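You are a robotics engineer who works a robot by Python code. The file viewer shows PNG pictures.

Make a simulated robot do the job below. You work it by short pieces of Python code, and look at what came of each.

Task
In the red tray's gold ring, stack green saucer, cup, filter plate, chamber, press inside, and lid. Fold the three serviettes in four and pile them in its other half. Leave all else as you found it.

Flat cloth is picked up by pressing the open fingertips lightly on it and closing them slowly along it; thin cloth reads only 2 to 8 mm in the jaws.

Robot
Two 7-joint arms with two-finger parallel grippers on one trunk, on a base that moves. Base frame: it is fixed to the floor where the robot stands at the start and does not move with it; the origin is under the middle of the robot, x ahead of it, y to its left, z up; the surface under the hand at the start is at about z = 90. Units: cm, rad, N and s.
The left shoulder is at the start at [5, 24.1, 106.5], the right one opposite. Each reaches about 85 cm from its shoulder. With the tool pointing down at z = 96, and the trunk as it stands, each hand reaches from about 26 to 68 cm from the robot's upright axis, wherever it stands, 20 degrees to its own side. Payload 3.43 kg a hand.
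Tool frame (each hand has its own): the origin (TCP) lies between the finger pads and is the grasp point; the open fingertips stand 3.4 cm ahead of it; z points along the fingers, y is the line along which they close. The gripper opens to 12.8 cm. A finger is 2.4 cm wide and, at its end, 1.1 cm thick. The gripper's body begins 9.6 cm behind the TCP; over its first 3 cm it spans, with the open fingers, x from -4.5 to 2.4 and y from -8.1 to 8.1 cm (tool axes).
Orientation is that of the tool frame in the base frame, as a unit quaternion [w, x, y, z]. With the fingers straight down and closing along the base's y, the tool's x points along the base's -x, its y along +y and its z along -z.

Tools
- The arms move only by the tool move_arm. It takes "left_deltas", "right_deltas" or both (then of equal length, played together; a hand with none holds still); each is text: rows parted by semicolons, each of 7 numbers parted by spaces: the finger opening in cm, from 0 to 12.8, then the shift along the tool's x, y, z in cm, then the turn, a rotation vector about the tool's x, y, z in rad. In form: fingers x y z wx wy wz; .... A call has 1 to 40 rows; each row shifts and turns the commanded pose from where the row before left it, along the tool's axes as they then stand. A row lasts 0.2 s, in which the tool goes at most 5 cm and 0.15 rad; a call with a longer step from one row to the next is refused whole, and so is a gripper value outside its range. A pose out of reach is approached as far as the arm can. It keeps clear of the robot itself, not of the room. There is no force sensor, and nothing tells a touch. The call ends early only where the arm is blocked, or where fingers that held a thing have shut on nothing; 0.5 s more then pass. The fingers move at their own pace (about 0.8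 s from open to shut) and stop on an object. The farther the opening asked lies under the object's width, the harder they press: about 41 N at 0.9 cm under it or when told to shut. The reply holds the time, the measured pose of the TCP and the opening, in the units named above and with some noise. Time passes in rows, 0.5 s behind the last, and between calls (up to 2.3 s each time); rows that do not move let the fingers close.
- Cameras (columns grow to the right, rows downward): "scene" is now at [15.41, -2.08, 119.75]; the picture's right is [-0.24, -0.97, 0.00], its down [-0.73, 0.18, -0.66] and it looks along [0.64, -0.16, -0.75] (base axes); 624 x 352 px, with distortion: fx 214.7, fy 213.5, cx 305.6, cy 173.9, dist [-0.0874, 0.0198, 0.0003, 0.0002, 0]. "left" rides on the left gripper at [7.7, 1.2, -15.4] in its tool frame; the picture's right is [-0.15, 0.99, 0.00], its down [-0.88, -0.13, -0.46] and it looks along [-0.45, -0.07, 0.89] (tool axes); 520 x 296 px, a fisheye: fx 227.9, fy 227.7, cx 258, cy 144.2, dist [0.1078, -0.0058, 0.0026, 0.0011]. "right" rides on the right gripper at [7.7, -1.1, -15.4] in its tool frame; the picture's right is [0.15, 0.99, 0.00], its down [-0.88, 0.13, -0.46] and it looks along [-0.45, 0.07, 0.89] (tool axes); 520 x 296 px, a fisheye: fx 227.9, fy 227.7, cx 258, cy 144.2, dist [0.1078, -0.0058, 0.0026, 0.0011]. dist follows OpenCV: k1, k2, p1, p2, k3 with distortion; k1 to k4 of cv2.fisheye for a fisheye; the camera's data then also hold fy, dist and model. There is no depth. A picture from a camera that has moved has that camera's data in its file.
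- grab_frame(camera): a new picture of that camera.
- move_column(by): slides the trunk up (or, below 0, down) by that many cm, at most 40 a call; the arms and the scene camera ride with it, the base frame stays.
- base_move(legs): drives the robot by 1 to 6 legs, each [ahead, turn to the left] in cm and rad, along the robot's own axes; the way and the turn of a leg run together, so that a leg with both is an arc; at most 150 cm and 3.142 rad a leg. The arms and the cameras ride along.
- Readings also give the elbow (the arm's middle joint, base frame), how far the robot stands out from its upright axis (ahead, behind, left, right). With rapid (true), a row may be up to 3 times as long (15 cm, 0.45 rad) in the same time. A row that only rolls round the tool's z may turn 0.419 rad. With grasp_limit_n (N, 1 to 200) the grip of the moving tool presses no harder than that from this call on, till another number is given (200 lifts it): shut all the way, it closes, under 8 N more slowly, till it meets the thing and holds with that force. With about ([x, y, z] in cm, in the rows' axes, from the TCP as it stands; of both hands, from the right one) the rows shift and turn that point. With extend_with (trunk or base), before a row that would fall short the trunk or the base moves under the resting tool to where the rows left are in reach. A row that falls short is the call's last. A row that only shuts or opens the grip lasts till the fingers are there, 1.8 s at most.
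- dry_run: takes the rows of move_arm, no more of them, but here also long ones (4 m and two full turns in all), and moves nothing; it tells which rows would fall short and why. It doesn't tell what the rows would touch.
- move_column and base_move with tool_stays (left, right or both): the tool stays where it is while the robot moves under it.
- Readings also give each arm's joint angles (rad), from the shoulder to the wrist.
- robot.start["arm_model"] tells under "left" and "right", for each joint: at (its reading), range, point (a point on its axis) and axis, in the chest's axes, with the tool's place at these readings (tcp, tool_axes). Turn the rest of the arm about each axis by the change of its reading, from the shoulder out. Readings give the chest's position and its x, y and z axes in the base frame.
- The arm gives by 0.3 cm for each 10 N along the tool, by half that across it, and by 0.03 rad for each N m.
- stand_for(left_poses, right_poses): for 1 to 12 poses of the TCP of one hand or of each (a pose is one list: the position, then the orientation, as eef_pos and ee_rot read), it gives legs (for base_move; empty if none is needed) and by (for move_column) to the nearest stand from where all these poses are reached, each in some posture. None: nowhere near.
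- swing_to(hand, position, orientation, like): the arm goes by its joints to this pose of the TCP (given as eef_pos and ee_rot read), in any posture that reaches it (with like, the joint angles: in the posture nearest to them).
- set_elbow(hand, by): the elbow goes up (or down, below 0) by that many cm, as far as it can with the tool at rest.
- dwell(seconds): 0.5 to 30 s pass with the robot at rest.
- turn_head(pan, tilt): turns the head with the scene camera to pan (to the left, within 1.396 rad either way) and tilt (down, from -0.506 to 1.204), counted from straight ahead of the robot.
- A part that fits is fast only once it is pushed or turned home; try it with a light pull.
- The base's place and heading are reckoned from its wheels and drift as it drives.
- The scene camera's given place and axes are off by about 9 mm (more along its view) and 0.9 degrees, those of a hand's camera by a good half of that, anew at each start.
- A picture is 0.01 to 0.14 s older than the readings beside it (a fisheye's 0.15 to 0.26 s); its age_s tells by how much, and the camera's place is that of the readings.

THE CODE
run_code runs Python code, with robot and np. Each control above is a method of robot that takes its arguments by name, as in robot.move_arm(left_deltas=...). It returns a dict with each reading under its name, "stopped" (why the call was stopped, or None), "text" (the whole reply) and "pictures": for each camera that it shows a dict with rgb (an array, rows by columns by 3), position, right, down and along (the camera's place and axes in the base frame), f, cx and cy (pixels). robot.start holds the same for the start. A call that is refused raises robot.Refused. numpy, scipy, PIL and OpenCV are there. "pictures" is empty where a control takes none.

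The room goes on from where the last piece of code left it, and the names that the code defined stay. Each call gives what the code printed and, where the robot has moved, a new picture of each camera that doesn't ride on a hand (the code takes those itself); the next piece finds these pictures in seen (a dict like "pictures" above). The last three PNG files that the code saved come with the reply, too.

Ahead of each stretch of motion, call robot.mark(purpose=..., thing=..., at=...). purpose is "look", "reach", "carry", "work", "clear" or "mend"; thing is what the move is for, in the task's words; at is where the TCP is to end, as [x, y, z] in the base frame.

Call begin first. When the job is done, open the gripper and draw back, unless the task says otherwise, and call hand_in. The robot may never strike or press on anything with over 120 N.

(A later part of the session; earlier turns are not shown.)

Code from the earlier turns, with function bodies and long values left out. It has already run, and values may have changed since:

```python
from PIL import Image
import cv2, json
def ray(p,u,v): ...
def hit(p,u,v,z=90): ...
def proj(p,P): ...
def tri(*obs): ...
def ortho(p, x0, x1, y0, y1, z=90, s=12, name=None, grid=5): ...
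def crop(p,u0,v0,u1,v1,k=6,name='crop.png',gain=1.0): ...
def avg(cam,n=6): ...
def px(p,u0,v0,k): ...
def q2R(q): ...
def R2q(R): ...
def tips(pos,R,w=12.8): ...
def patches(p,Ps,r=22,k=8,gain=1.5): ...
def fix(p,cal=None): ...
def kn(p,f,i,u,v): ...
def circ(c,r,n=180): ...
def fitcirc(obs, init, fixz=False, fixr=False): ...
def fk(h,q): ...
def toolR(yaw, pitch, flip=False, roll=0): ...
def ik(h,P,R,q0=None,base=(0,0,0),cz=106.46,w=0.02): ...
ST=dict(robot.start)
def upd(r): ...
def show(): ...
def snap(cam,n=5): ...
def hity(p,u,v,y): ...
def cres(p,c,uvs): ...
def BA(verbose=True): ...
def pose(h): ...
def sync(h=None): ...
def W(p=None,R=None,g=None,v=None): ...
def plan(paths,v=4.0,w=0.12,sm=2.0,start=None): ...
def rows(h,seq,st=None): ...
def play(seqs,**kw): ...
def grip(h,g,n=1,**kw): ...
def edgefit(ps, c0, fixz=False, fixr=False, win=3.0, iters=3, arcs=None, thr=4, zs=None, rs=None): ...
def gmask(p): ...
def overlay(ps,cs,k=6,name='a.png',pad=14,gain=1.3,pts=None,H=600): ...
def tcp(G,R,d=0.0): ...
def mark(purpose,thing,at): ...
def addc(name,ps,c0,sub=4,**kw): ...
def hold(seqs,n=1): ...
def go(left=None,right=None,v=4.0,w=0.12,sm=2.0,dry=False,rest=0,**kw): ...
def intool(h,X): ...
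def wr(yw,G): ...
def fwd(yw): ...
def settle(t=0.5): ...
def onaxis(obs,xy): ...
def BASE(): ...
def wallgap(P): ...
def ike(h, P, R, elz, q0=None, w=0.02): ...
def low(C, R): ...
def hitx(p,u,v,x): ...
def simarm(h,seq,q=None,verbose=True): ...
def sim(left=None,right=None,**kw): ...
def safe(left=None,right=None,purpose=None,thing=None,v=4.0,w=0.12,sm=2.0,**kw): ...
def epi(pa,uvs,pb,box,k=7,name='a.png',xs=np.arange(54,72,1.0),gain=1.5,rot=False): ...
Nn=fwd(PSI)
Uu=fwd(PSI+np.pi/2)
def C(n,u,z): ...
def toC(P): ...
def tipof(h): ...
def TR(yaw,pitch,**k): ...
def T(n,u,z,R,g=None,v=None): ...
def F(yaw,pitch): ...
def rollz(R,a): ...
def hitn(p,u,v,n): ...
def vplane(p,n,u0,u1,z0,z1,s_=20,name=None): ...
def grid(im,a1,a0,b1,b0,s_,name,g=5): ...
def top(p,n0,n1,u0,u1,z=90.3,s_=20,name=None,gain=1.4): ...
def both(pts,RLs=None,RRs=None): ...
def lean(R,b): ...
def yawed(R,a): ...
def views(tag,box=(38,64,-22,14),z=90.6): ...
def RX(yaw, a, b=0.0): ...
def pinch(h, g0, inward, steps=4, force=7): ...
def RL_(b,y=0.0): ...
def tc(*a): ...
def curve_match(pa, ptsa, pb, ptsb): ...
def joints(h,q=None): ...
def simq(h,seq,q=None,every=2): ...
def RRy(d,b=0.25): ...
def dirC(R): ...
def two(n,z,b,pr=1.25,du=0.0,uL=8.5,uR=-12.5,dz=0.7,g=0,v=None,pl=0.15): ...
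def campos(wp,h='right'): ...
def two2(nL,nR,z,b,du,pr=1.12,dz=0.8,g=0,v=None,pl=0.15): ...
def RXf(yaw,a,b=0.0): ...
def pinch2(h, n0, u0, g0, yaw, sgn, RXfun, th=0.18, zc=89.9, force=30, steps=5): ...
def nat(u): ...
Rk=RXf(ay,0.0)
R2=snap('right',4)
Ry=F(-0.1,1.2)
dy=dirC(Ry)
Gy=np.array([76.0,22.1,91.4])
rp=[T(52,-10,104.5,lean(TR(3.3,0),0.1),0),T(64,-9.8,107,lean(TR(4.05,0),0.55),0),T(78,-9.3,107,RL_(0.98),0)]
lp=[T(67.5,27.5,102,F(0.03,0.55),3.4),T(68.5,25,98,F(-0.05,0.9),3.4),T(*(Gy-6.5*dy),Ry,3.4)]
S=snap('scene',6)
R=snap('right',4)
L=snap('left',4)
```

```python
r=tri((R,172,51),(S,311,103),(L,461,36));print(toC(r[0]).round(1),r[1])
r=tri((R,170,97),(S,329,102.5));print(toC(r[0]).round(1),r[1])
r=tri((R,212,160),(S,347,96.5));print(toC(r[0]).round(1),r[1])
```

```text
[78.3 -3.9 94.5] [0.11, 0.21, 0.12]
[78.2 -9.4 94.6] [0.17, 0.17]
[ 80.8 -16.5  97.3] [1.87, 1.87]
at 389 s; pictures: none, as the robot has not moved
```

```python
path=[T(84.4,-8.9,105.8,RL_(1.1),0),T(84.1,-8.9,103.6,RL_(1.07),0,1.5),T(80.0,-8.9,99.3,RL_(0.88),0,2.2),T(74.4,-8.9,95.8,RL_(0.58),0,2.0)]
ok=safe(right=path,v=2.5,sm=1.5,rest=2)
S=snap('scene',6);R=snap('right',4);L=snap('left',6)
Image.fromarray(np.hstack([crop(R,180,20,380,200,5,None,1.7),crop(L,410,0,520,120,8,None,1.7)])).save('c.png')
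_=crop(S,285,65,375,140,10,'a.png',1.8)
```

```text
right maxerr 0.02 gap min 80.4 end 81.9 elbow [ 39. -33. 123.] q [ 1.75  0.13 -1.98  0.9  -1.63  0.97 -0.7 ] margins [1.06 0.48 0.46 0.8  0.73 1.04 2.3 ]
11 rows: every row is in reach
right n 13 at [ 77.91 -20.22  98.53] err [ 0.09 -0.09 -0.11] rot err 0.005 w 0.27 elbow [38.9, -32.5, 122.6]
Traceback (most recent call last):
  File "code166", line 4, in <module>
    Image.fromarray(np.hstack([crop(R,180,20,380,200,5,None,1.7),crop(L,410,0,520,120,8,None,1.7)])).save('c.png')
                    ~~~~~~~~~^^^^^^^^^^^^^^^^^^^^^^^^^^^^^^^^^^^^^^^^^^^^^^^^^^^^^^^^^^^^^^^^^^^^^^
ValueError: all the input array dimensions except for the concatenation axis must match exactly, but along dimension 0, the array at index 0 has size 900 and the array at index 1 has size 960
at 392 s; pictures: scene
```

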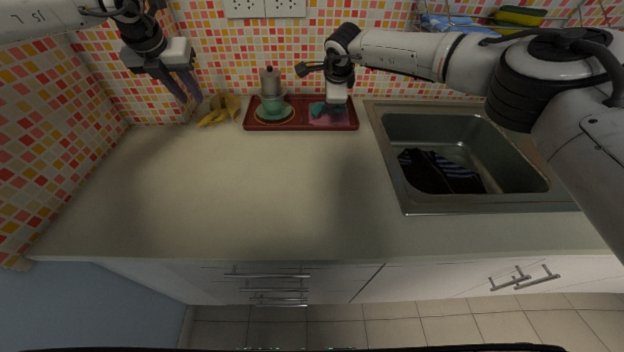

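```python
def side(*ims,name='c.png'):
    H=max(i.shape[0] for i in ims);a=np.hstack([np.pad(i,((0,H-i.shape[0]),(0,0),(0,0))) for i in ims])
    if a.shape[1]>1980: a=cv2.resize(a,None,fx=1980/a.shape[1],fy=1980/a.shape[1],interpolation=cv2.INTER_AREA)
    Image.fromarray(a).save(name)
S=snap('scene',8);R=snap('right',4);L=snap('left',6)
side(crop(R,180,20,380,200,5,None,1.7),crop(L,410,0,520,120,8,None,1.7))
_=crop(S,295,85,365,135,14,'a.png',1.8)
```

```text
at 392 s; pictures: c.png, a.png
```

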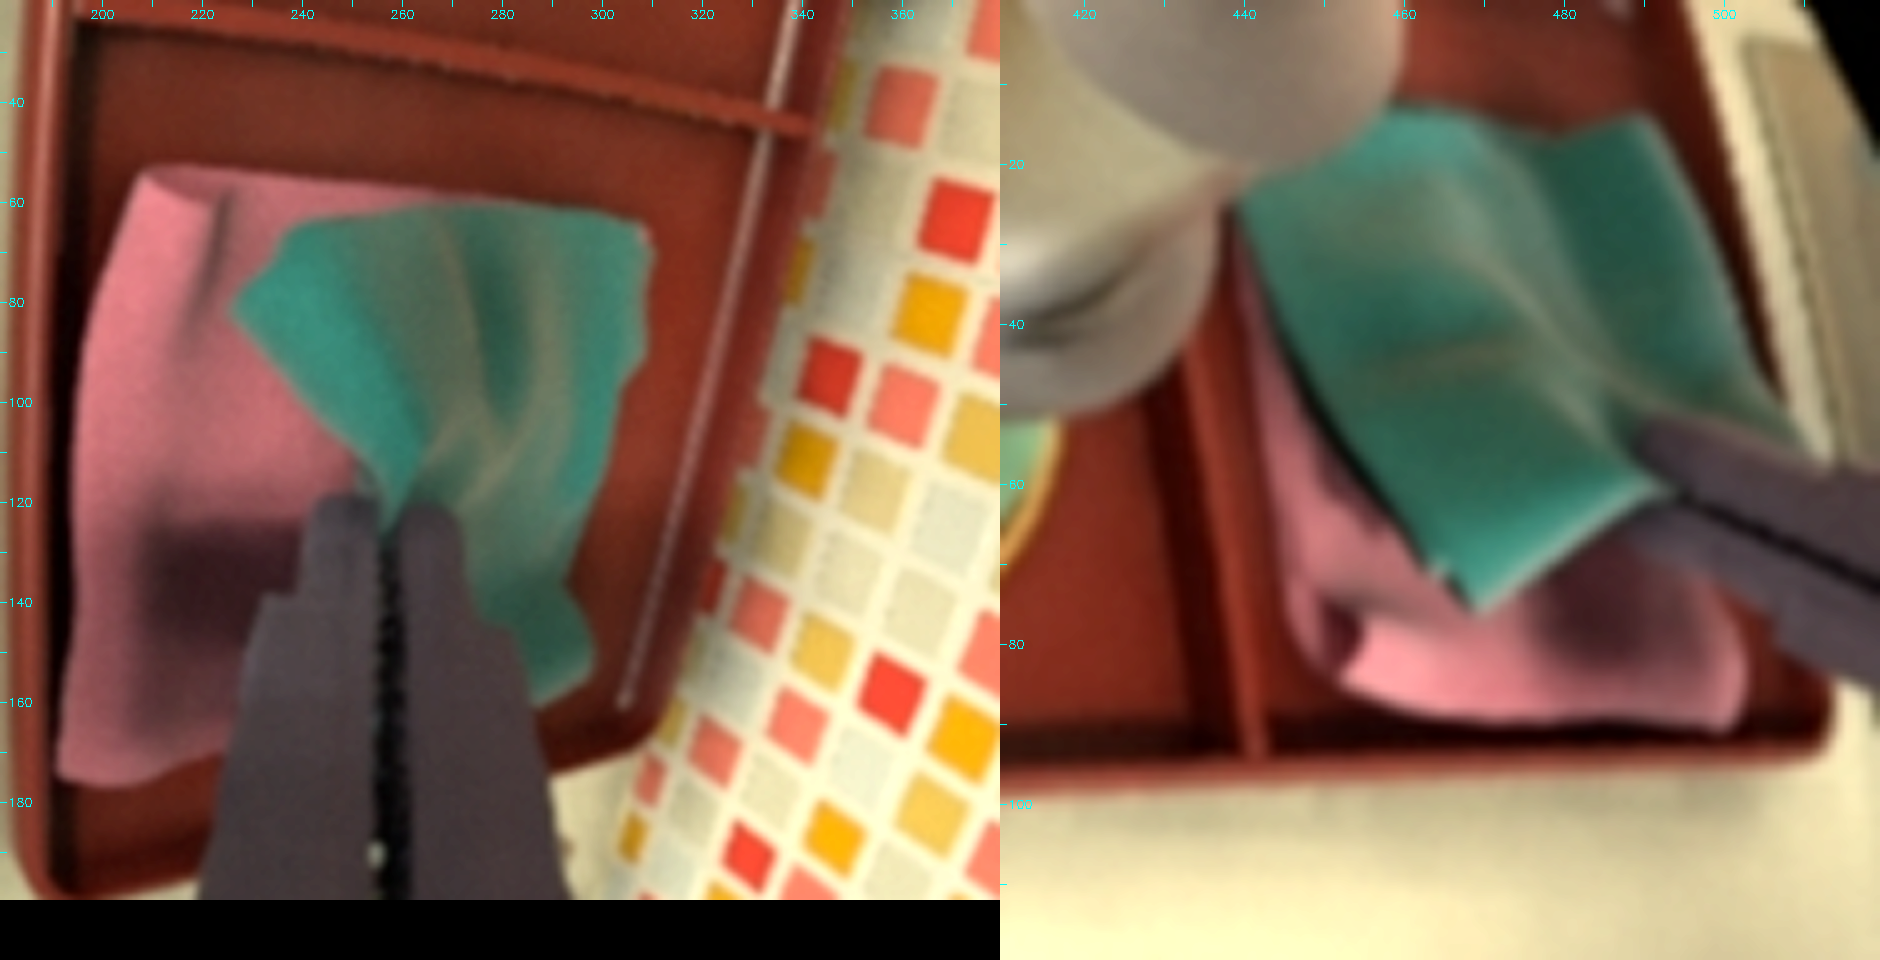

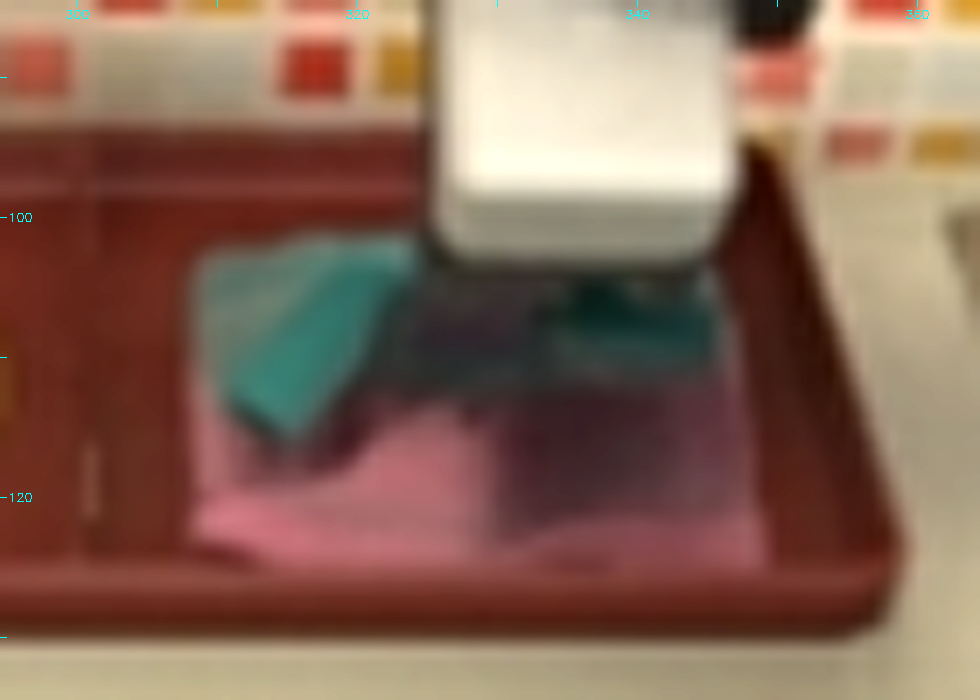

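```python
r=tri((R,226,80),(L,469,76),(S,315,116));print(toC(r[0]).round(1),r[1])
r=tri((R,310,70),(L,439,23));print(toC(r[0]).round(1),r[1])
r=tri((R,297,152),(L,490,14));print(toC(r[0]).round(1),r[1])
ok=safe(right=[T(72.9,-8.9,95.2,RL_(0.55),0,1.0),T(72.5,-8.9,93.7,RL_(0.55),0,1.0)],v=1.0,sm=1.5,rest=2)
S=snap('scene',8);R=snap('right',4);L=snap('left',6)
side(crop(R,180,20,380,200,5,None,1.7),crop(L,410,0,520,120,8,None,1.7))
side(*[top(p,66,92,-22,4,91.8,24) for p in (L,R)],name='b.png')
```

```text
[72.1 -4.8 93.7] [0.07, 0.17, 0.16]
[82.4 -3.3 92. ] [0.86, 0.86]
[ 83.8 -14.3  93. ] [0.19, 0.19]
right maxerr 0.01 gap min 82.2 end 83.1 elbow [ 39. -34. 123.] q [ 1.73  0.17 -1.97  0.99 -1.67  0.98 -0.64] margins [1.22 0.54 0.59 0.88 1.19 1.01 2.3 ]
5 rows: every row is in reach
right n 7 at [ 76.11 -19.92  96.48] err [ 0.09 -0.03 -0.12] rot err 0.008 w 0.27 elbow [38.7, -33.5, 122.4]
at 393 s; pictures: scene, c.png, b.png
```

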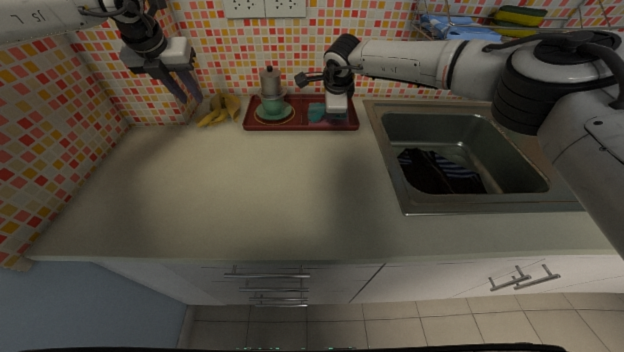

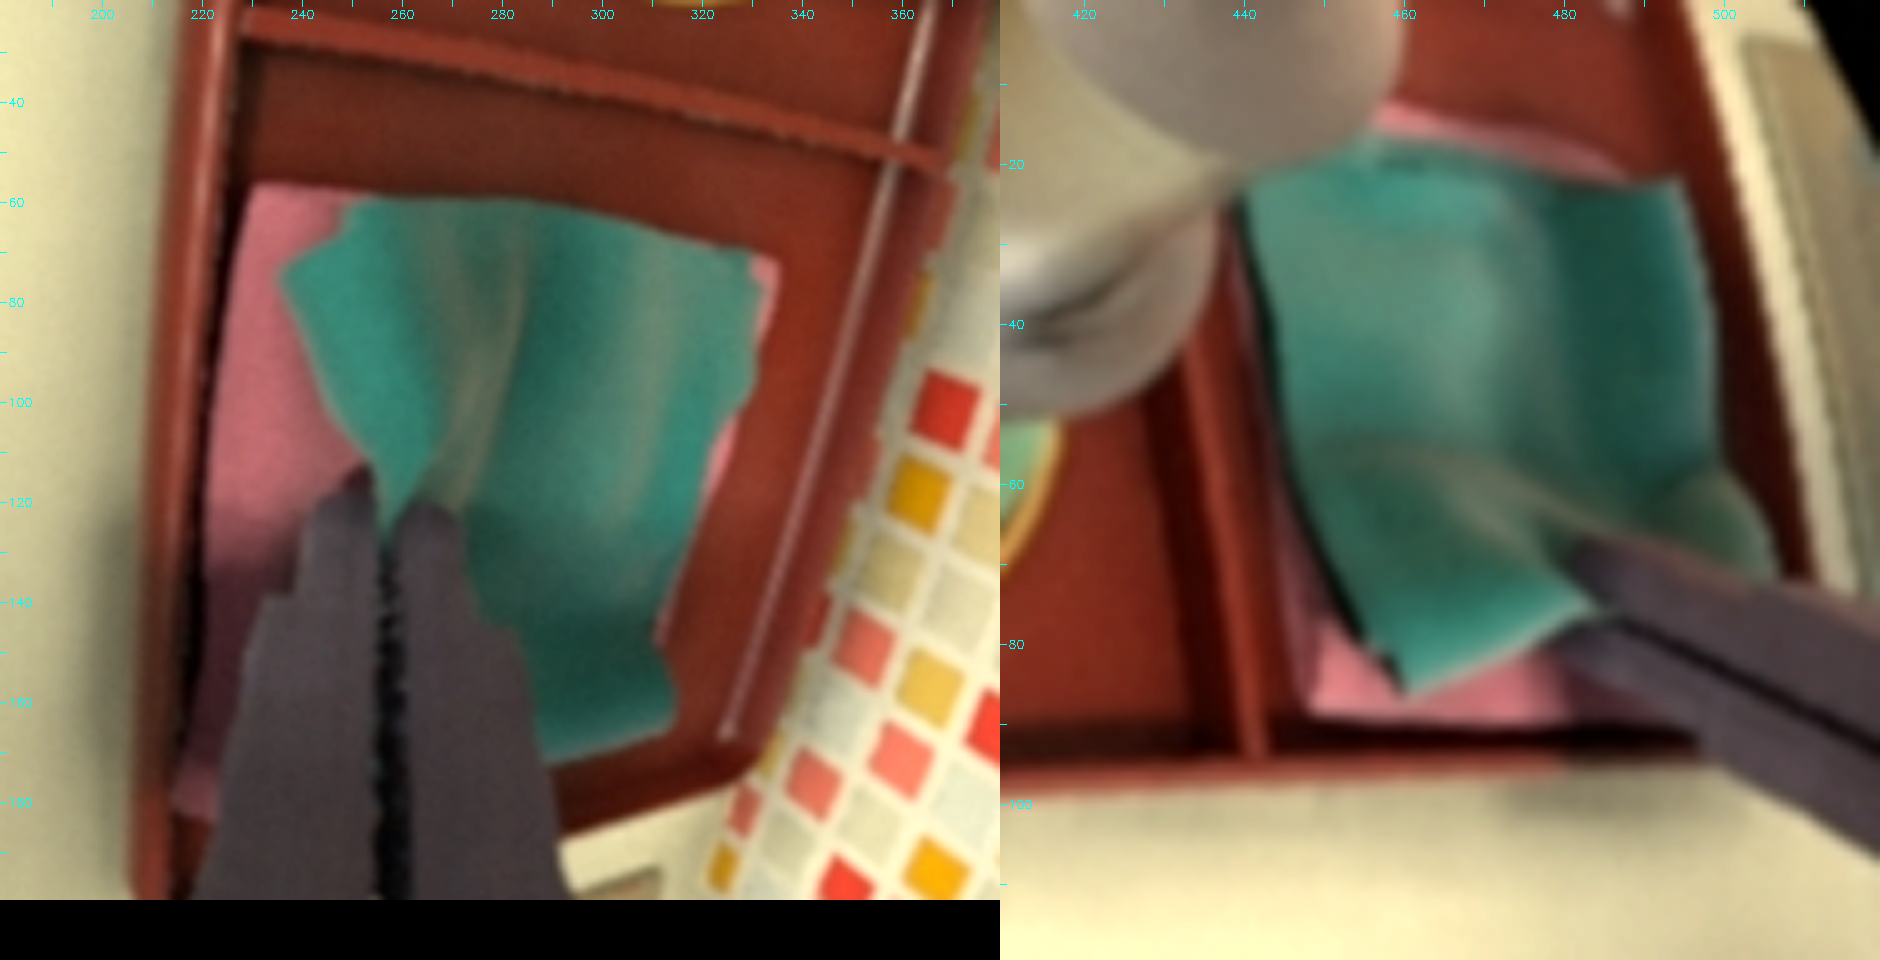

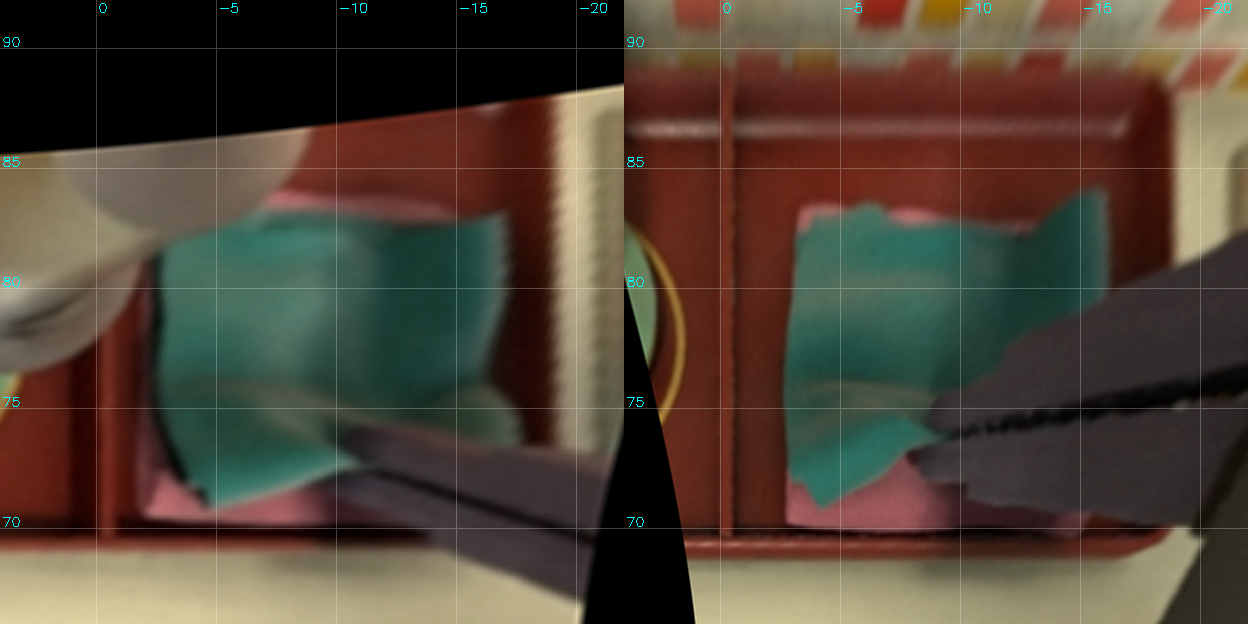

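```python
mark('clear','teal serviette',tcp(C(67.5,-9.5,101.0),RL_(0.5)))
grip('right',1.5,n=2)
ok=safe(right=[T(71.3,-8.9,96.2,RL_(0.55),1.5,1.5),T(67.5,-9.5,101.0,RL_(0.5),2.5)],v=2.5,sm=1.5,rest=2)
S=snap('scene',8);R=snap('right',4);L=snap('left',6)
side(crop(R,170,20,370,200,5,None,1.7),crop(L,410,0,520,120,8,None,1.7))
side(*[top(p,66,92,-22,4,91.8,24) for p in (L,R)],name='b.png')
_=crop(S,295,85,365,135,14,'a.png',1.8)
```

```text
right n 2 at [ 76.11 -19.94  96.47] err [ 0.09 -0.05 -0.13] rot err 0.008 w 1.44 elbow [38.7, -33.5, 122.4]
right maxerr 0.01 gap min 83.3 end 86.5 elbow [ 36. -37. 128.] q [ 1.9   0.29 -1.93  1.24 -1.6   1.14 -0.59] margins [1.06 0.58 0.6  0.98 1.19 0.87 2.37]
6 rows: every row is in reach
right n 8 at [ 71.2  -19.89 103.9 ] err [ 0.07 -0.05 -0.08] rot err 0.004 w 2.43 elbow [36.4, -36.8, 127.9]
at 396 s; pictures: scene, c.png, b.png, a.png
```

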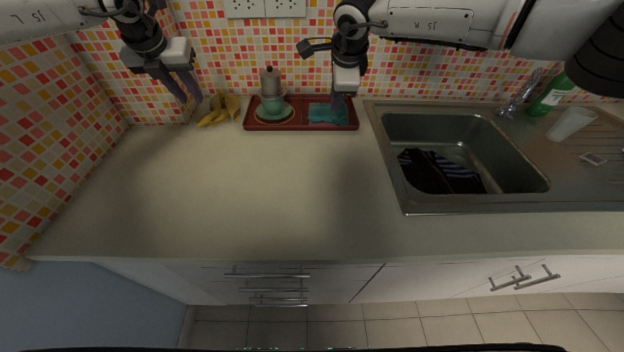

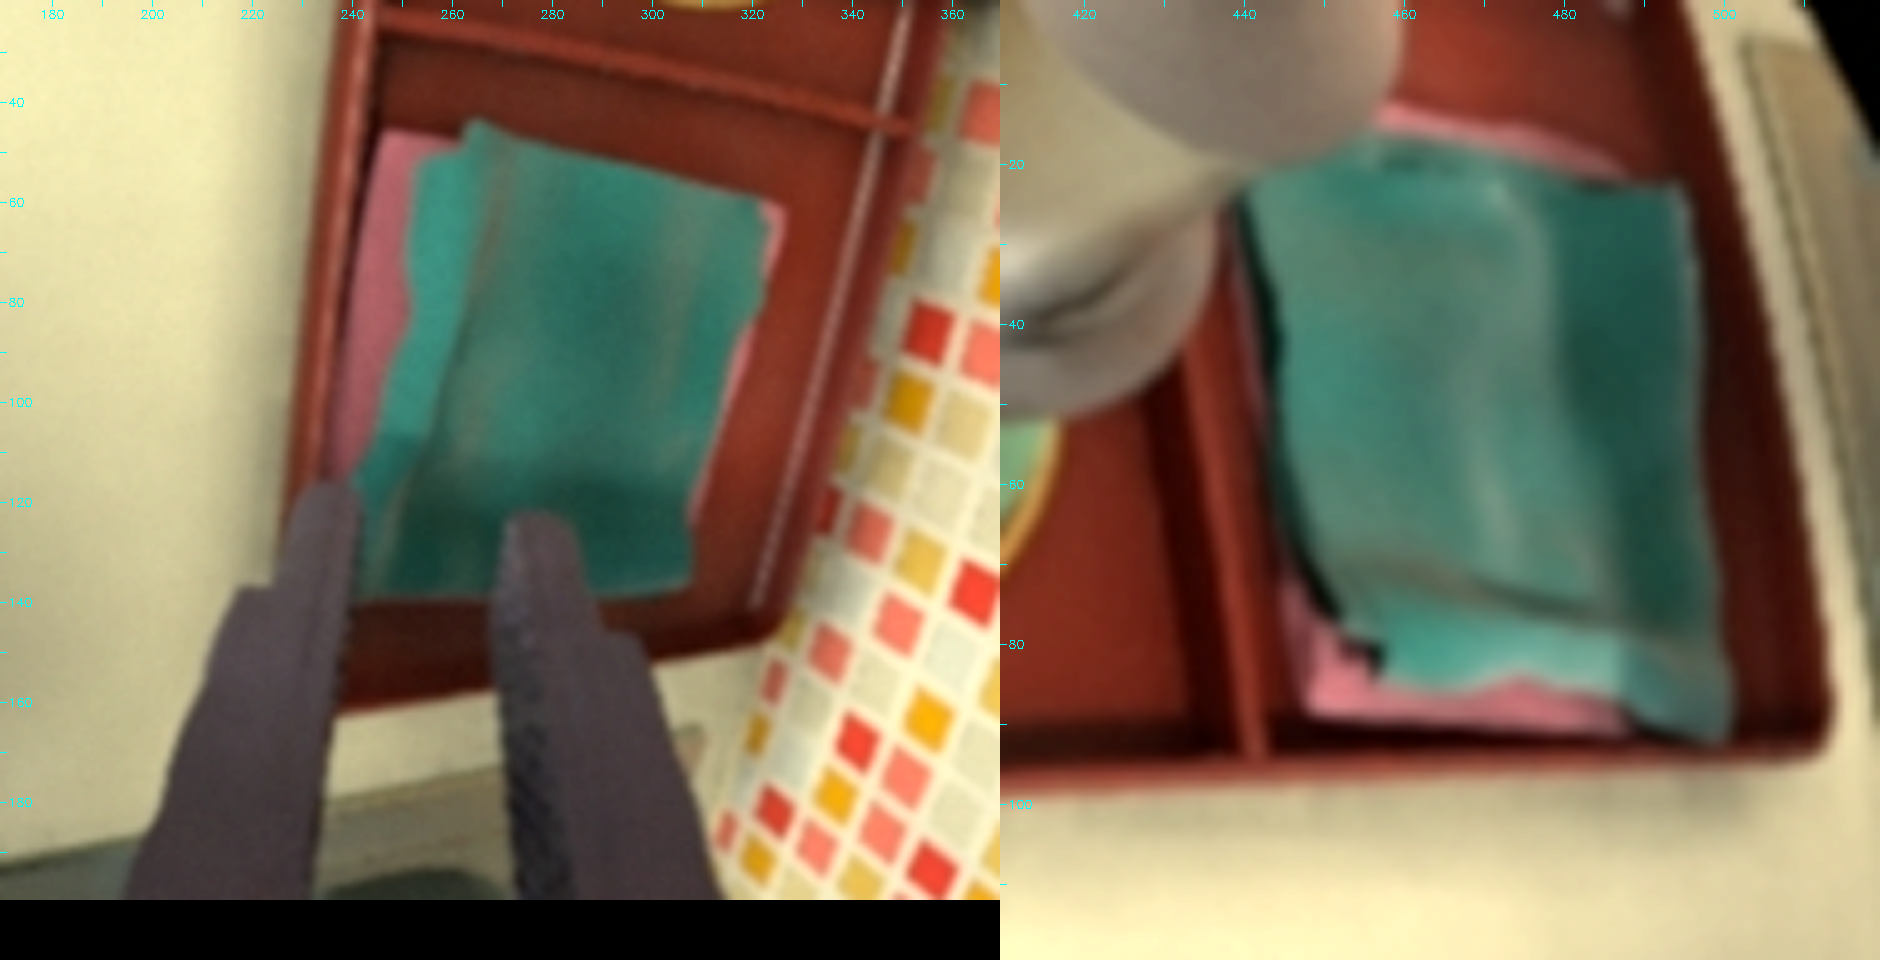

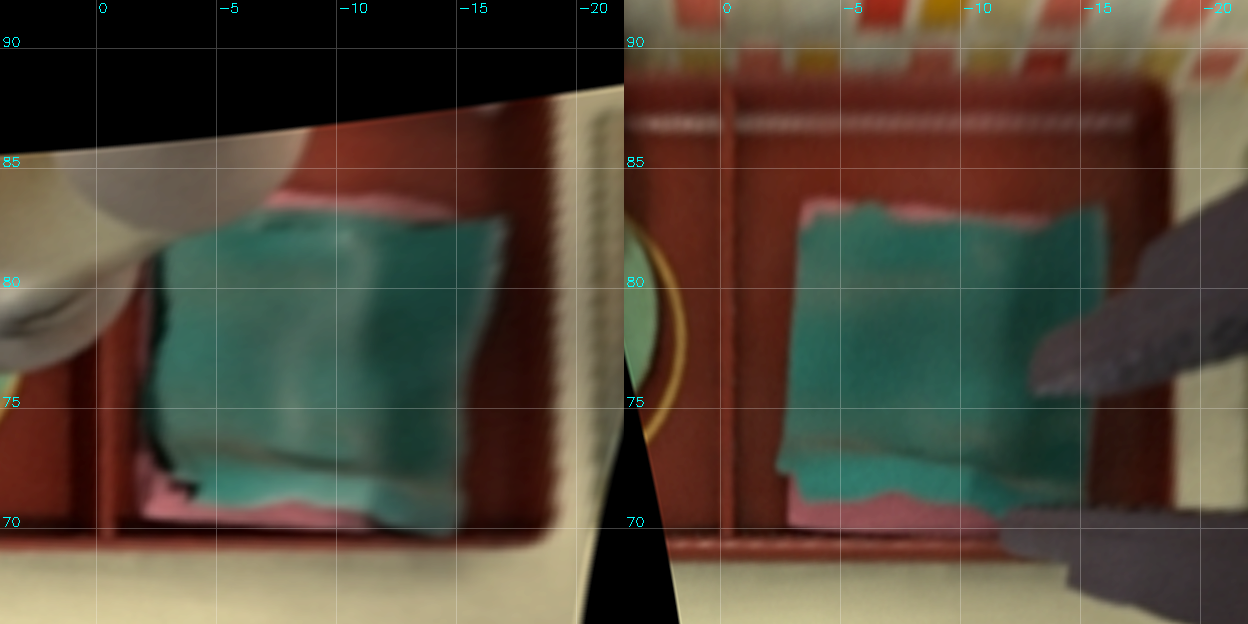

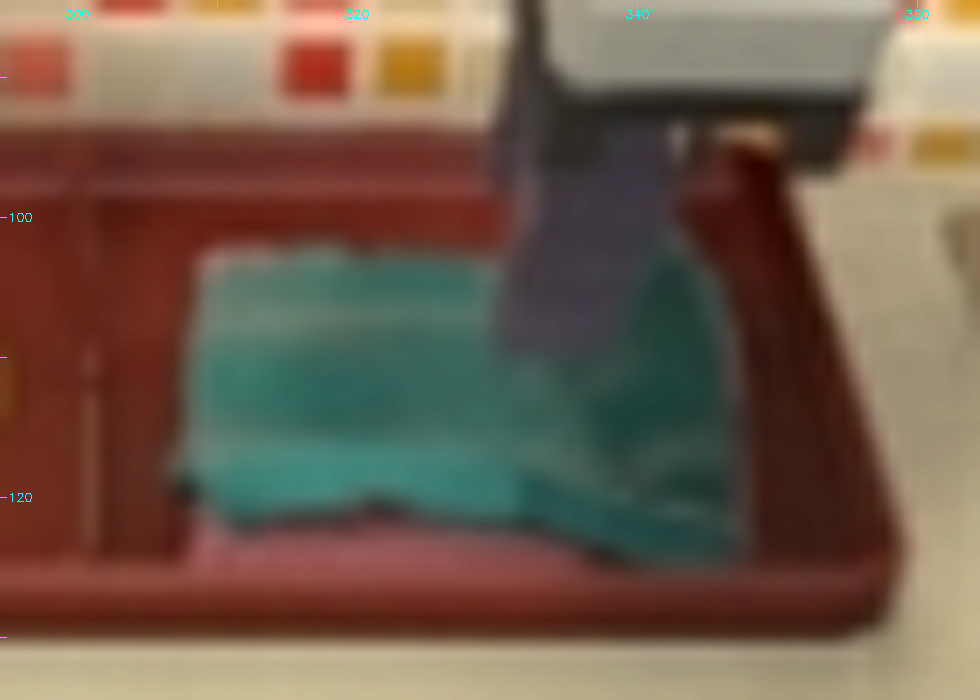

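```python
for y,pt in [(0.0,0.8),(0.1,0.95),(0.15,1.05),(0.2,1.15)]:
    Ry=F(y,pt);dy=dirC(Ry);Gy=np.array([76.0,22.2,90.25+1.2*np.sin(pt)]);print(y,pt)
    lp=[T(69.5,25,100,F(y,0.65),3.4),T(*(Gy-5*dy),Ry,3.4),T(*Gy,Ry,3.4)]
    q=simq('left',plan({'left':lp})['left'],every=3)
    for G_ in (Gy-5*dy,Gy):
        for elz in (115,125):
            q,e,el=ike('left',tcp(C(*G_),Ry),Ry,elz);print('    ',elz,q.round(2),round(e,2),toC(el).round(1))
```

```text
0.0 0.8
0 [ 1.89  0.7  -1.85  1.32 -1.61  1.19  0.69] el [ 29.  43. 126.] clear 35.9 err 0.0
3 [ 1.76  0.66 -1.93  1.46 -2.03  0.87  1.05] el [ 30.  42. 123.] clear 26.5 err 0.0
6 [ 1.61  0.53 -1.95  1.22 -2.14  0.71  1.09] el [ 33.  38. 119.] clear 19.9 err 0.0
     115 [ 1.43  0.67 -1.52  1.45 -2.32  1.    0.99] 0.0 [ 30.3  41.8 115. ]
     125 [ 1.86  0.57 -2.2   1.45 -2.1   0.69  1.28] 0.0 [ 31.3  39.4 125. ]
     115 [ 1.45  0.56 -1.65  1.22 -2.26  0.83  0.97] 0.0 [ 32.1  38.9 115. ]
     125 [ 1.85  0.38 -2.43  1.22 -1.94  0.48  1.31] 0.0 [ 33.6  34.3 125. ]
0.1 0.95
0 [ 1.9   0.69 -1.85  1.32 -1.62  1.2   0.71] el [ 29.  42. 126.] clear 36.0 err 0.0
3 [ 1.8   0.66 -1.96  1.53 -2.12  0.95  1.24] el [ 30.  42. 124.] clear 26.9 err 0.0
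6 [ 1.61  0.54 -1.99  1.37 -2.53  0.81  1.53] el [ 33.  39. 119.] clear 17.5 err 0.0
7 [ 1.59  0.52 -1.99  1.32 -2.52  0.79  1.52] el [ 33.  38. 118.] clear 16.9 err 0.0
     115 [ 1.44  0.67 -1.66  1.56 -2.61  1.02  1.37] 0.0 [ 30.4  41.7 115. ]
     125 [ 1.86  0.52 -2.29  1.56 -2.48  0.8   1.77] 0.0 [ 31.9  38.2 125. ]
     115 [ 1.46  0.56 -1.77  1.32 -2.58  0.85  1.38] 0.0 [ 32.1  38.8 115. ]
     125 [ 1.85  0.33 -2.5   1.32 -2.42  0.59  1.9 ] 0.0 [ 34.   33.2 125. ]
0.15 1.05
0 [ 1.9   0.69 -1.85  1.32 -1.62  1.2   0.71] el [ 29.  42. 126.] clear 36.0 err 0.0
3 [ 1.82  0.65 -1.97  1.53 -2.09  1.    1.27] el [ 30.  41. 124.] clear 27.9 err 0.0
6 [ 1.62  0.57 -2.02  1.52 -2.69  0.95  1.73] el [ 32.  39. 119.] clear 16.9 err 0.0
8 [ 1.57  0.5  -2.02  1.35 -2.72  0.86  1.73] el [ 33.  37. 117.] clear 14.7 err 0.0
     115 [ 1.45  0.64 -1.76  1.6  -2.79  1.07  1.59] 0.0 [ 30.8  41.1 115. ]
     125 [ 1.85  0.45 -2.37  1.6  -2.65  0.9   2.03] 0.0 [ 32.8  36.5 125. ]
     115 [ 1.47  0.53 -1.85  1.35 -2.76  0.9   1.62] 0.0 [ 32.5  38.3 115. ]
     125 [ 1.81  0.31 -2.51  1.35 -2.61  0.72  2.12] 0.0 [ 34.4  32.5 124.1]
0.2 1.15
0 [ 1.9   0.69 -1.85  1.31 -1.62  1.2   0.72] el [ 29.  42. 126.] clear 36.1 err 0.0
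3 [ 1.84  0.63 -1.97  1.51 -2.06  1.04  1.29] el [ 30.  41. 125.] clear 28.8 err 0.0
6 [ 1.66  0.57 -2.06  1.61 -2.72  1.07  1.83] el [ 32.  39. 120.] clear 17.3 err 0.0
9 [ 1.73  0.32 -2.43  1.36 -2.75  0.88  2.18] el [ 35.  33. 122.] clear 12.4 err 0.0
     115 [ 1.73  0.46 -2.26  1.6  -2.8   1.07  2.07] 0.07 [ 33.3  36.6 121.7]
     125 [ 1.85  0.35 -2.47  1.6  -2.75  1.02  2.25] 0.0 [ 33.8  33.7 125. ]
     115 [ 1.65  0.4  -2.26  1.36 -2.8   0.92  2.05] 0.04 [ 34.2  34.6 119.5]
     125 [ 1.77  0.28 -2.51  1.36 -2.73  0.86  2.25] 0.01 [ 34.9  31.5 122.7]
at 396 s; pictures: none, as the robot has not moved
```

```python
Ry=F(0.08,1.0);dy=dirC(Ry);Gy=np.array([76.0,22.2,91.3])
app=[T(69.5,25,100,F(0.08,0.65),3.4),T(*(Gy-5*dy),Ry,3.4),T(*Gy,Ry,3.4)]
def holdL(y,p,tilt=0.15):
    R_=TR(y,p)
    for s in (1,-1):
        Q=rollz(R_,s*tilt)
        if Q[:,0]@(-np.sin(y)*Nn+np.cos(y)*Uu)>0: return Q
lift=[T(73,24.5,99,lean(TR(3.05,0),0.72),0),T(64,25,112,lean(TR(2.05,0),0.35),0),T(59,15,121,lean(TR(0.85,0),0.5),0),T(60,3,125.5,TR(-0.05,1.0),0),T(61,-2,126.5,holdL(-0.42,1.55),0)]
q=simq('left',plan({'left':app+lift},w=0.135)['left'],every=3);print(sim(left=app+lift,w=0.135))
r=go(left=app+lift,dry=True)
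```

```text
0 [ 1.89  0.69 -1.85  1.33 -1.63  1.19  0.71] el [ 29.  42. 126.] clear 35.9 err 0.0
3 [ 1.76  0.67 -1.97  1.57 -2.28  0.91  1.34] el [ 30.  42. 123.] clear 24.6 err 0.0
6 [ 1.66  0.58 -2.01  1.4  -2.44  0.77  1.41] el [ 32.  40. 120.] clear 19.6 err 0.0
9 [ 1.91  0.64 -2.01  1.35 -1.72  0.88  0.6 ] el [ 30.  41. 126.] clear 31.9 err 0.0
12 [ 2.    0.64 -1.95  1.31 -1.49  1.1   0.05] el [ 29.  41. 129.] clear 38.6 err 0.0
15 [ 2.08  0.59 -1.9   1.2  -1.36  1.35 -0.41] el [ 29.  40. 131.] clear 41.0 err 0.0
18 [ 2.15  0.55 -1.87  1.24 -1.36  1.45 -0.72] el [ 28.  39. 133.] clear 43.0 err 0.0
21 [ 2.2   0.53 -1.83  1.32 -1.38  1.47 -1.  ] el [ 28.  38. 134.] clear 44.5 err 0.0
24 [ 2.25  0.49 -1.79  1.37 -1.38  1.49 -1.3 ] el [ 27.  37. 136.] clear 45.9 err 0.0
27 [ 2.29  0.44 -1.77  1.47 -1.48  1.45 -1.49] el [ 27.  35. 137.] clear 47.3 err 0.0
30 [ 2.33  0.37 -1.79  1.59 -1.65  1.35 -1.62] el [ 27.  34. 139.] clear 48.6 err 0.0
33 [ 2.35  0.35 -1.82  1.72 -1.86  1.22 -1.72] el [ 27.  33. 139.] clear 49.1 err 0.0
36 [ 2.29  0.44 -1.9   1.95 -2.39  1.04 -1.53] el [ 27.  36. 137.] clear 42.1 err 0.0
39 [ 2.15  0.53 -1.89  2.01 -2.77  0.96 -1.51] el [ 29.  38. 133.] clear 37.9 err 1.6
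left maxerr 2.16 gap min 13.0 end 17.2 elbow [ 40.  33. 133.] q [ 2.15  0.53 -1.89  2.01 -2.77  0.96 -1.51] margins [0.61 0.74 0.53 0.5  0.09 0.51 1.28]
False
44 rows: every row is in reach
at 396 s; pictures: scene
```

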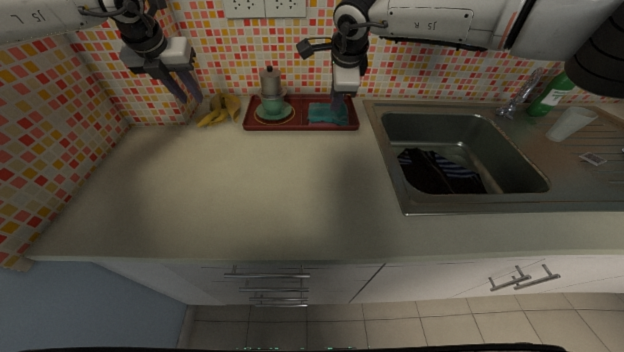

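```python
ok=safe(left=app[:2],purpose='reach',thing='yellow serviette',v=3.0,rest=2)
L=snap('left',8)
_=crop(L,190,30,330,160,8,'a.png',1.6)
print(proj(L,[C(73.9,21,90.1),C(*Gy)]).round(0),ST['left_joint angles'])
```

```text
left maxerr 0.00 gap min 13.0 end 14.1 elbow [ 43.  35. 119.] q [ 1.64  0.65 -1.98  1.6  -2.65  0.91  1.62] margins [1.07 1.05 0.58 0.91 0.21 0.81 1.38]
7 rows: every row is in reach
left n 9 at [78.25 10.66 95.77] err [-0.1   0.05 -0.07] rot err 0.006 w 3.38 elbow [43.2, 35.3, 119.3]
[[268. 125.]
 [256. 104.]] [1.632, 0.653, -1.974, 1.602, -2.649, 0.922, 1.621]
at 398 s; pictures: scene, a.png
```

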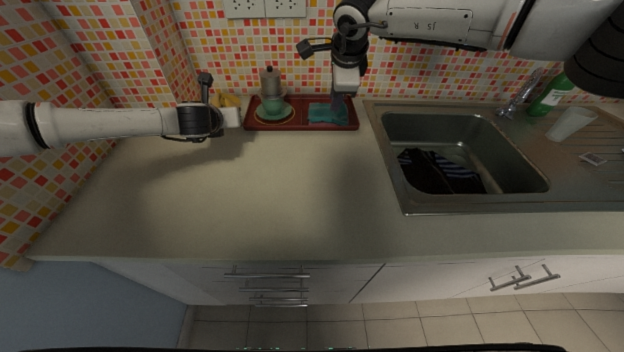

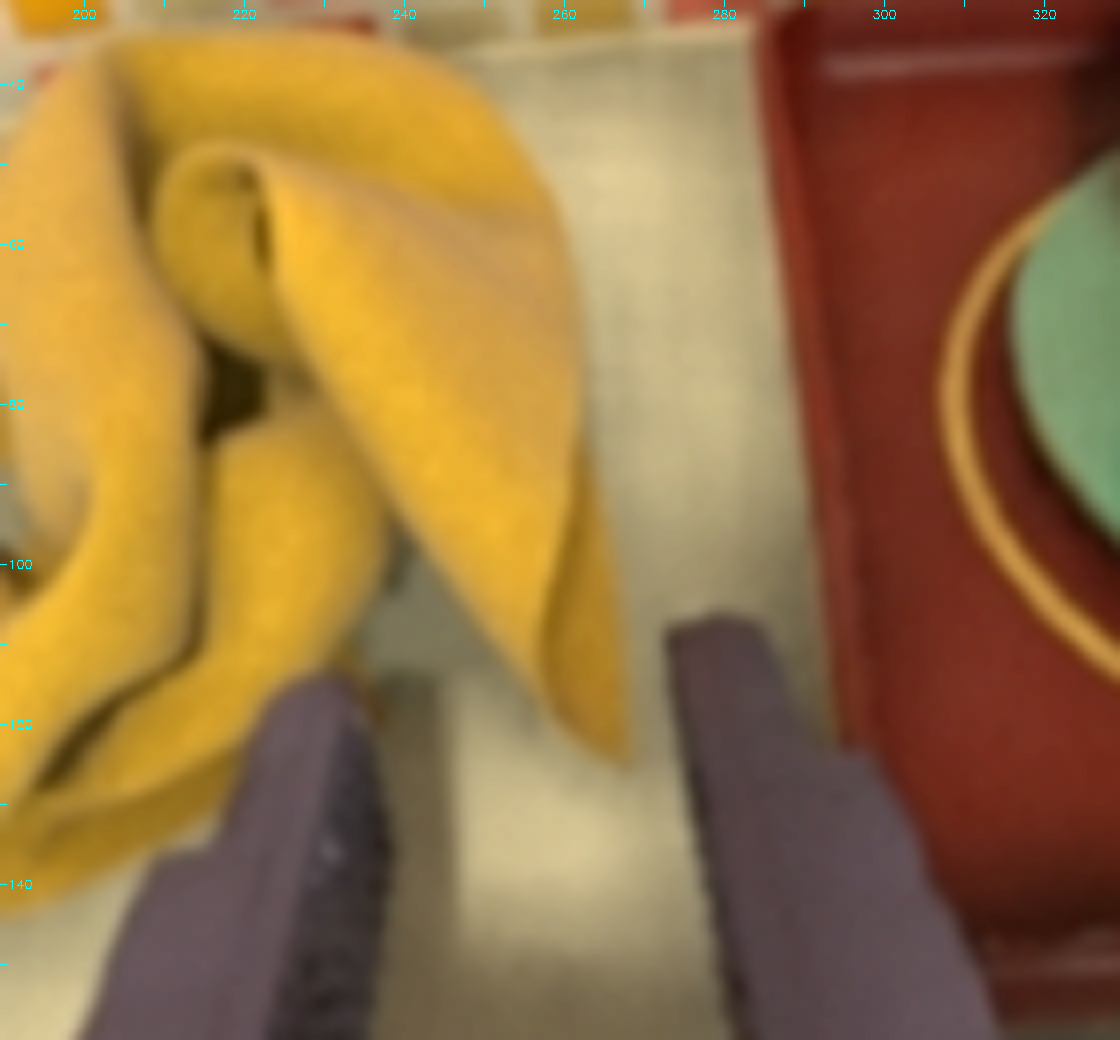

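```python
ok=safe(left=[T(75.9,22.1,91.4,Ry,3.4)],v=1.8,sm=1.5)
L1=snap('left',1)
grip('left',0,n=3,grasp_limit_n=25)
L=snap('left',4)
side(*[crop(p,195,30,325,160,7,None,1.6) for p in (L1,L)])
```

```text
left maxerr 0.01 gap min 14.3 end 16.8 elbow [ 44.  32. 118.] q [ 1.57  0.55 -1.98  1.36 -2.64  0.78  1.58] margins [1.34 0.95 0.59 0.94 0.21 1.11 1.39]
5 rows: every row is in reach
left n 5 at [82.37 10.3  93.22] err [-0.07  0.   -0.02] rot err 0.006 w 3.38 elbow [44.4, 32.5, 117.3]
left n 3 at [82.29 10.35 93.17] err [-0.15  0.05 -0.07] rot err 0.006 w 0.19 elbow [44.4, 32.6, 117.2]
at 402 s; pictures: scene, c.png
```

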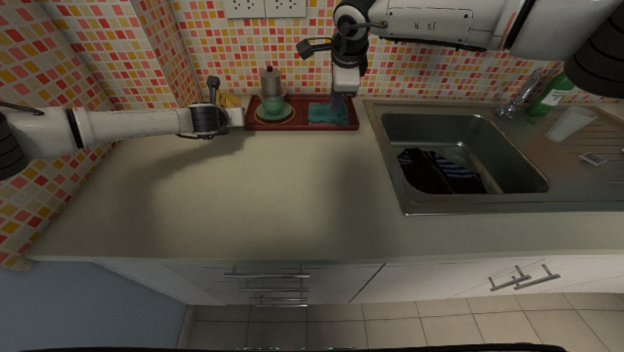

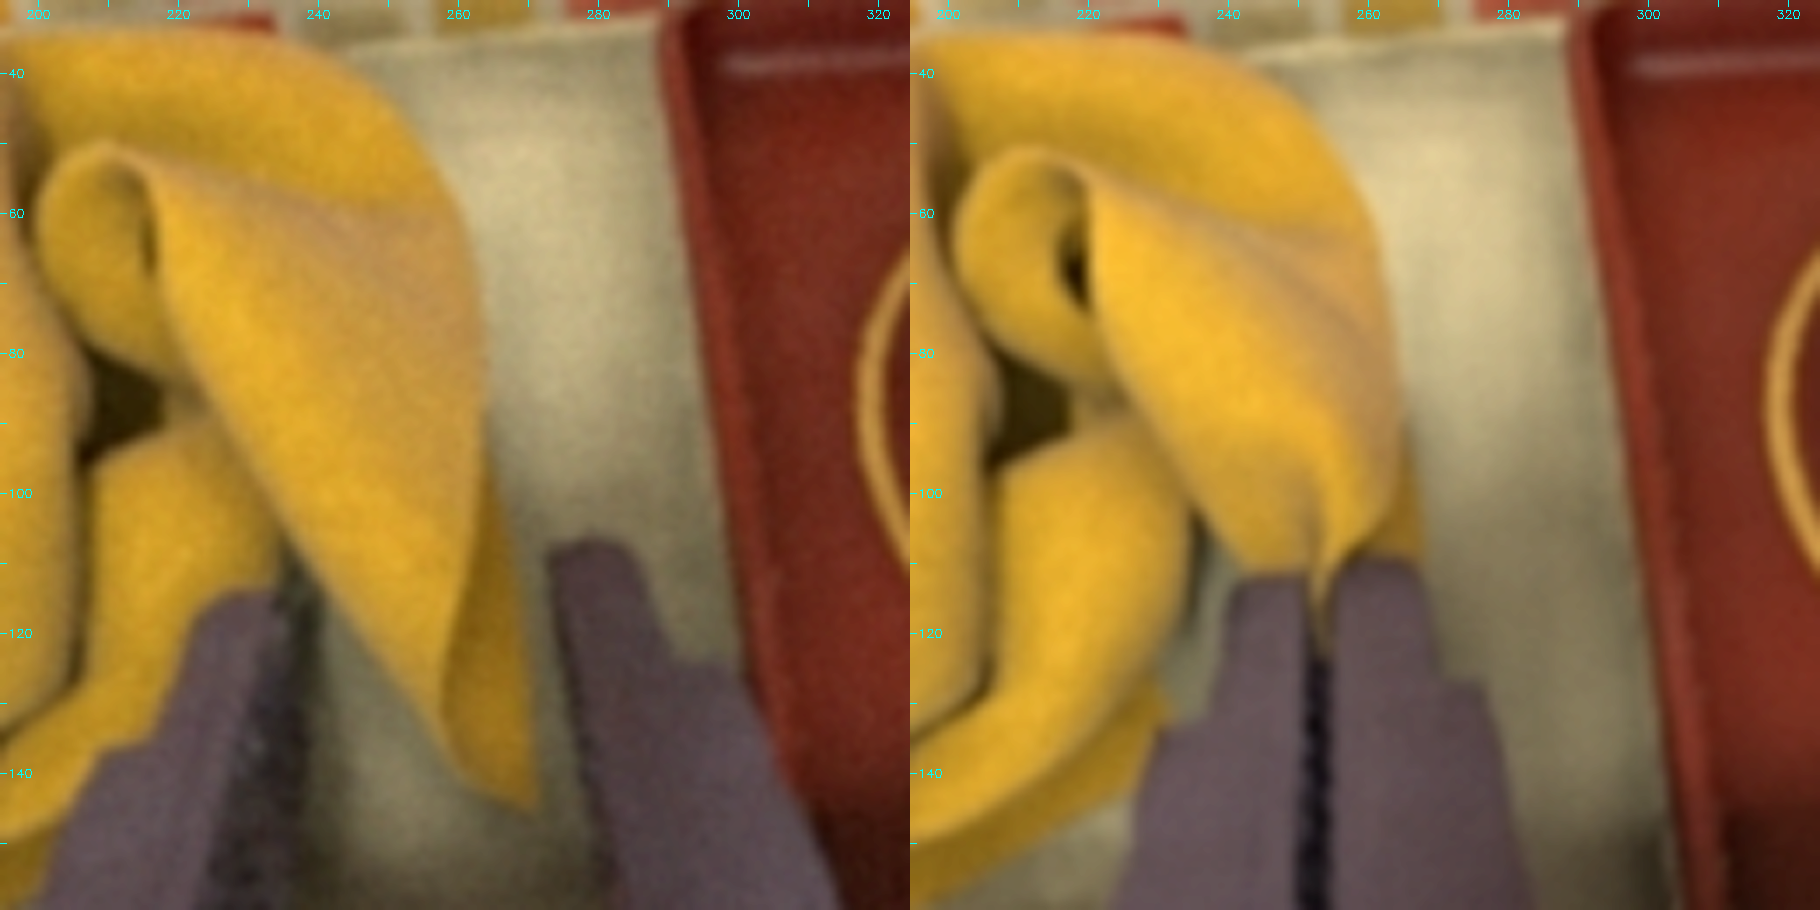

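```python
RLh=holdL(-0.55,1.45)
lift=[T(73,24.5,99,lean(TR(3.05,0),0.72),0),T(64,25,112,lean(TR(2.05,0),0.35),0),T(58,15,121,lean(TR(0.8,0),0.45),0),T(59,4,125.5,TR(-0.15,0.95),0),T(60,-1,127,RLh,0)]
rp=[T(66,-10.5,102,RL_(0.45),3.4),T(63,-13,104,lean(F(1.45,0.25),0.25),3.4),T(60,-15,104.5,F(1.4,0.7),3.4),T(57,-16,104,F(1.4,1.1),3.4),T(55.5,-16,103.5,F(1.4,1.35),3.4)]
q=simq('left',plan({'left':lift},w=0.135)['left'],every=6)
ok=safe(lift,rp,purpose='carry',thing='yellow serviette',v=3.4,w=0.135,sm=3)
if ok:
    upd(robot.turn_head(pan=0.0,tilt=0.55));settle(1.5)
S=snap('scene',4);R=snap('right',4);L=snap('left',4)
side(crop(S,250,60,400,250,5,None,1.6),crop(R,150,0,370,190,5,None,1.5),name='a.png')
_=crop(L,160,0,360,160,5,'b.png',1.4);print(ST['left_joint angles'])
```

```text
0 [ 1.59  0.57 -1.97  1.37 -2.55  0.78  1.49] el [ 32.  39. 118.] clear 17.6 err 0.0
6 [ 1.97  0.65 -1.94  1.32 -1.54  1.06  0.14] el [ 29.  41. 128.] clear 37.7 err 0.0
12 [ 2.13  0.56 -1.86  1.21 -1.36  1.46 -0.68] el [ 29.  39. 132.] clear 42.4 err 0.0
18 [ 2.23  0.5  -1.77  1.34 -1.37  1.54 -1.27] el [ 28.  37. 135.] clear 45.3 err 0.0
24 [ 2.3   0.44 -1.73  1.57 -1.56  1.41 -1.68] el [ 27.  36. 137.] clear 47.5 err 0.0
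30 [ 2.27  0.53 -1.77  1.9  -2.06  1.03 -1.85] el [ 26.  38. 136.] clear 46.1 err 0.0
34 [ 2.1   0.66 -1.78  2.01 -2.6   0.75 -1.77] el [ 27.  41. 131.] clear 40.3 err 0.0
left maxerr 0.03 gap min 14.0 end 14.0 elbow [ 40.  36. 131.] q [ 2.1   0.66 -1.78  2.01 -2.6   0.75 -1.76] margins [0.65 0.83 0.55 0.5  0.27 0.46 1.12]
right maxerr 0.03 gap min 86.5 end 104.9 elbow [ 22. -54. 113.] q [ 1.21  1.01 -1.32  1.35 -0.37  1.07 -1.56] margins [1.03 0.69 0.62 1.15 1.29 0.75 1.44]
36 rows: every row is in reach
left n 36 at [ 63.99  -8.32 127.5 ] err [0.16 0.17 0.09] rot err 0.009 w 0.15 elbow [39.8, 35.9, 131.2]
right n 36 at [ 59.08 -28.   104.15] err [ 0.09  0.06 -0.09] rot err 0.008 w 3.46 elbow [22.3, -53.5, 112.7]
[2.103, 0.663, -1.775, 2.011, -2.581, 0.747, -1.773]
at 413 s; pictures: scene, a.png, b.png
```

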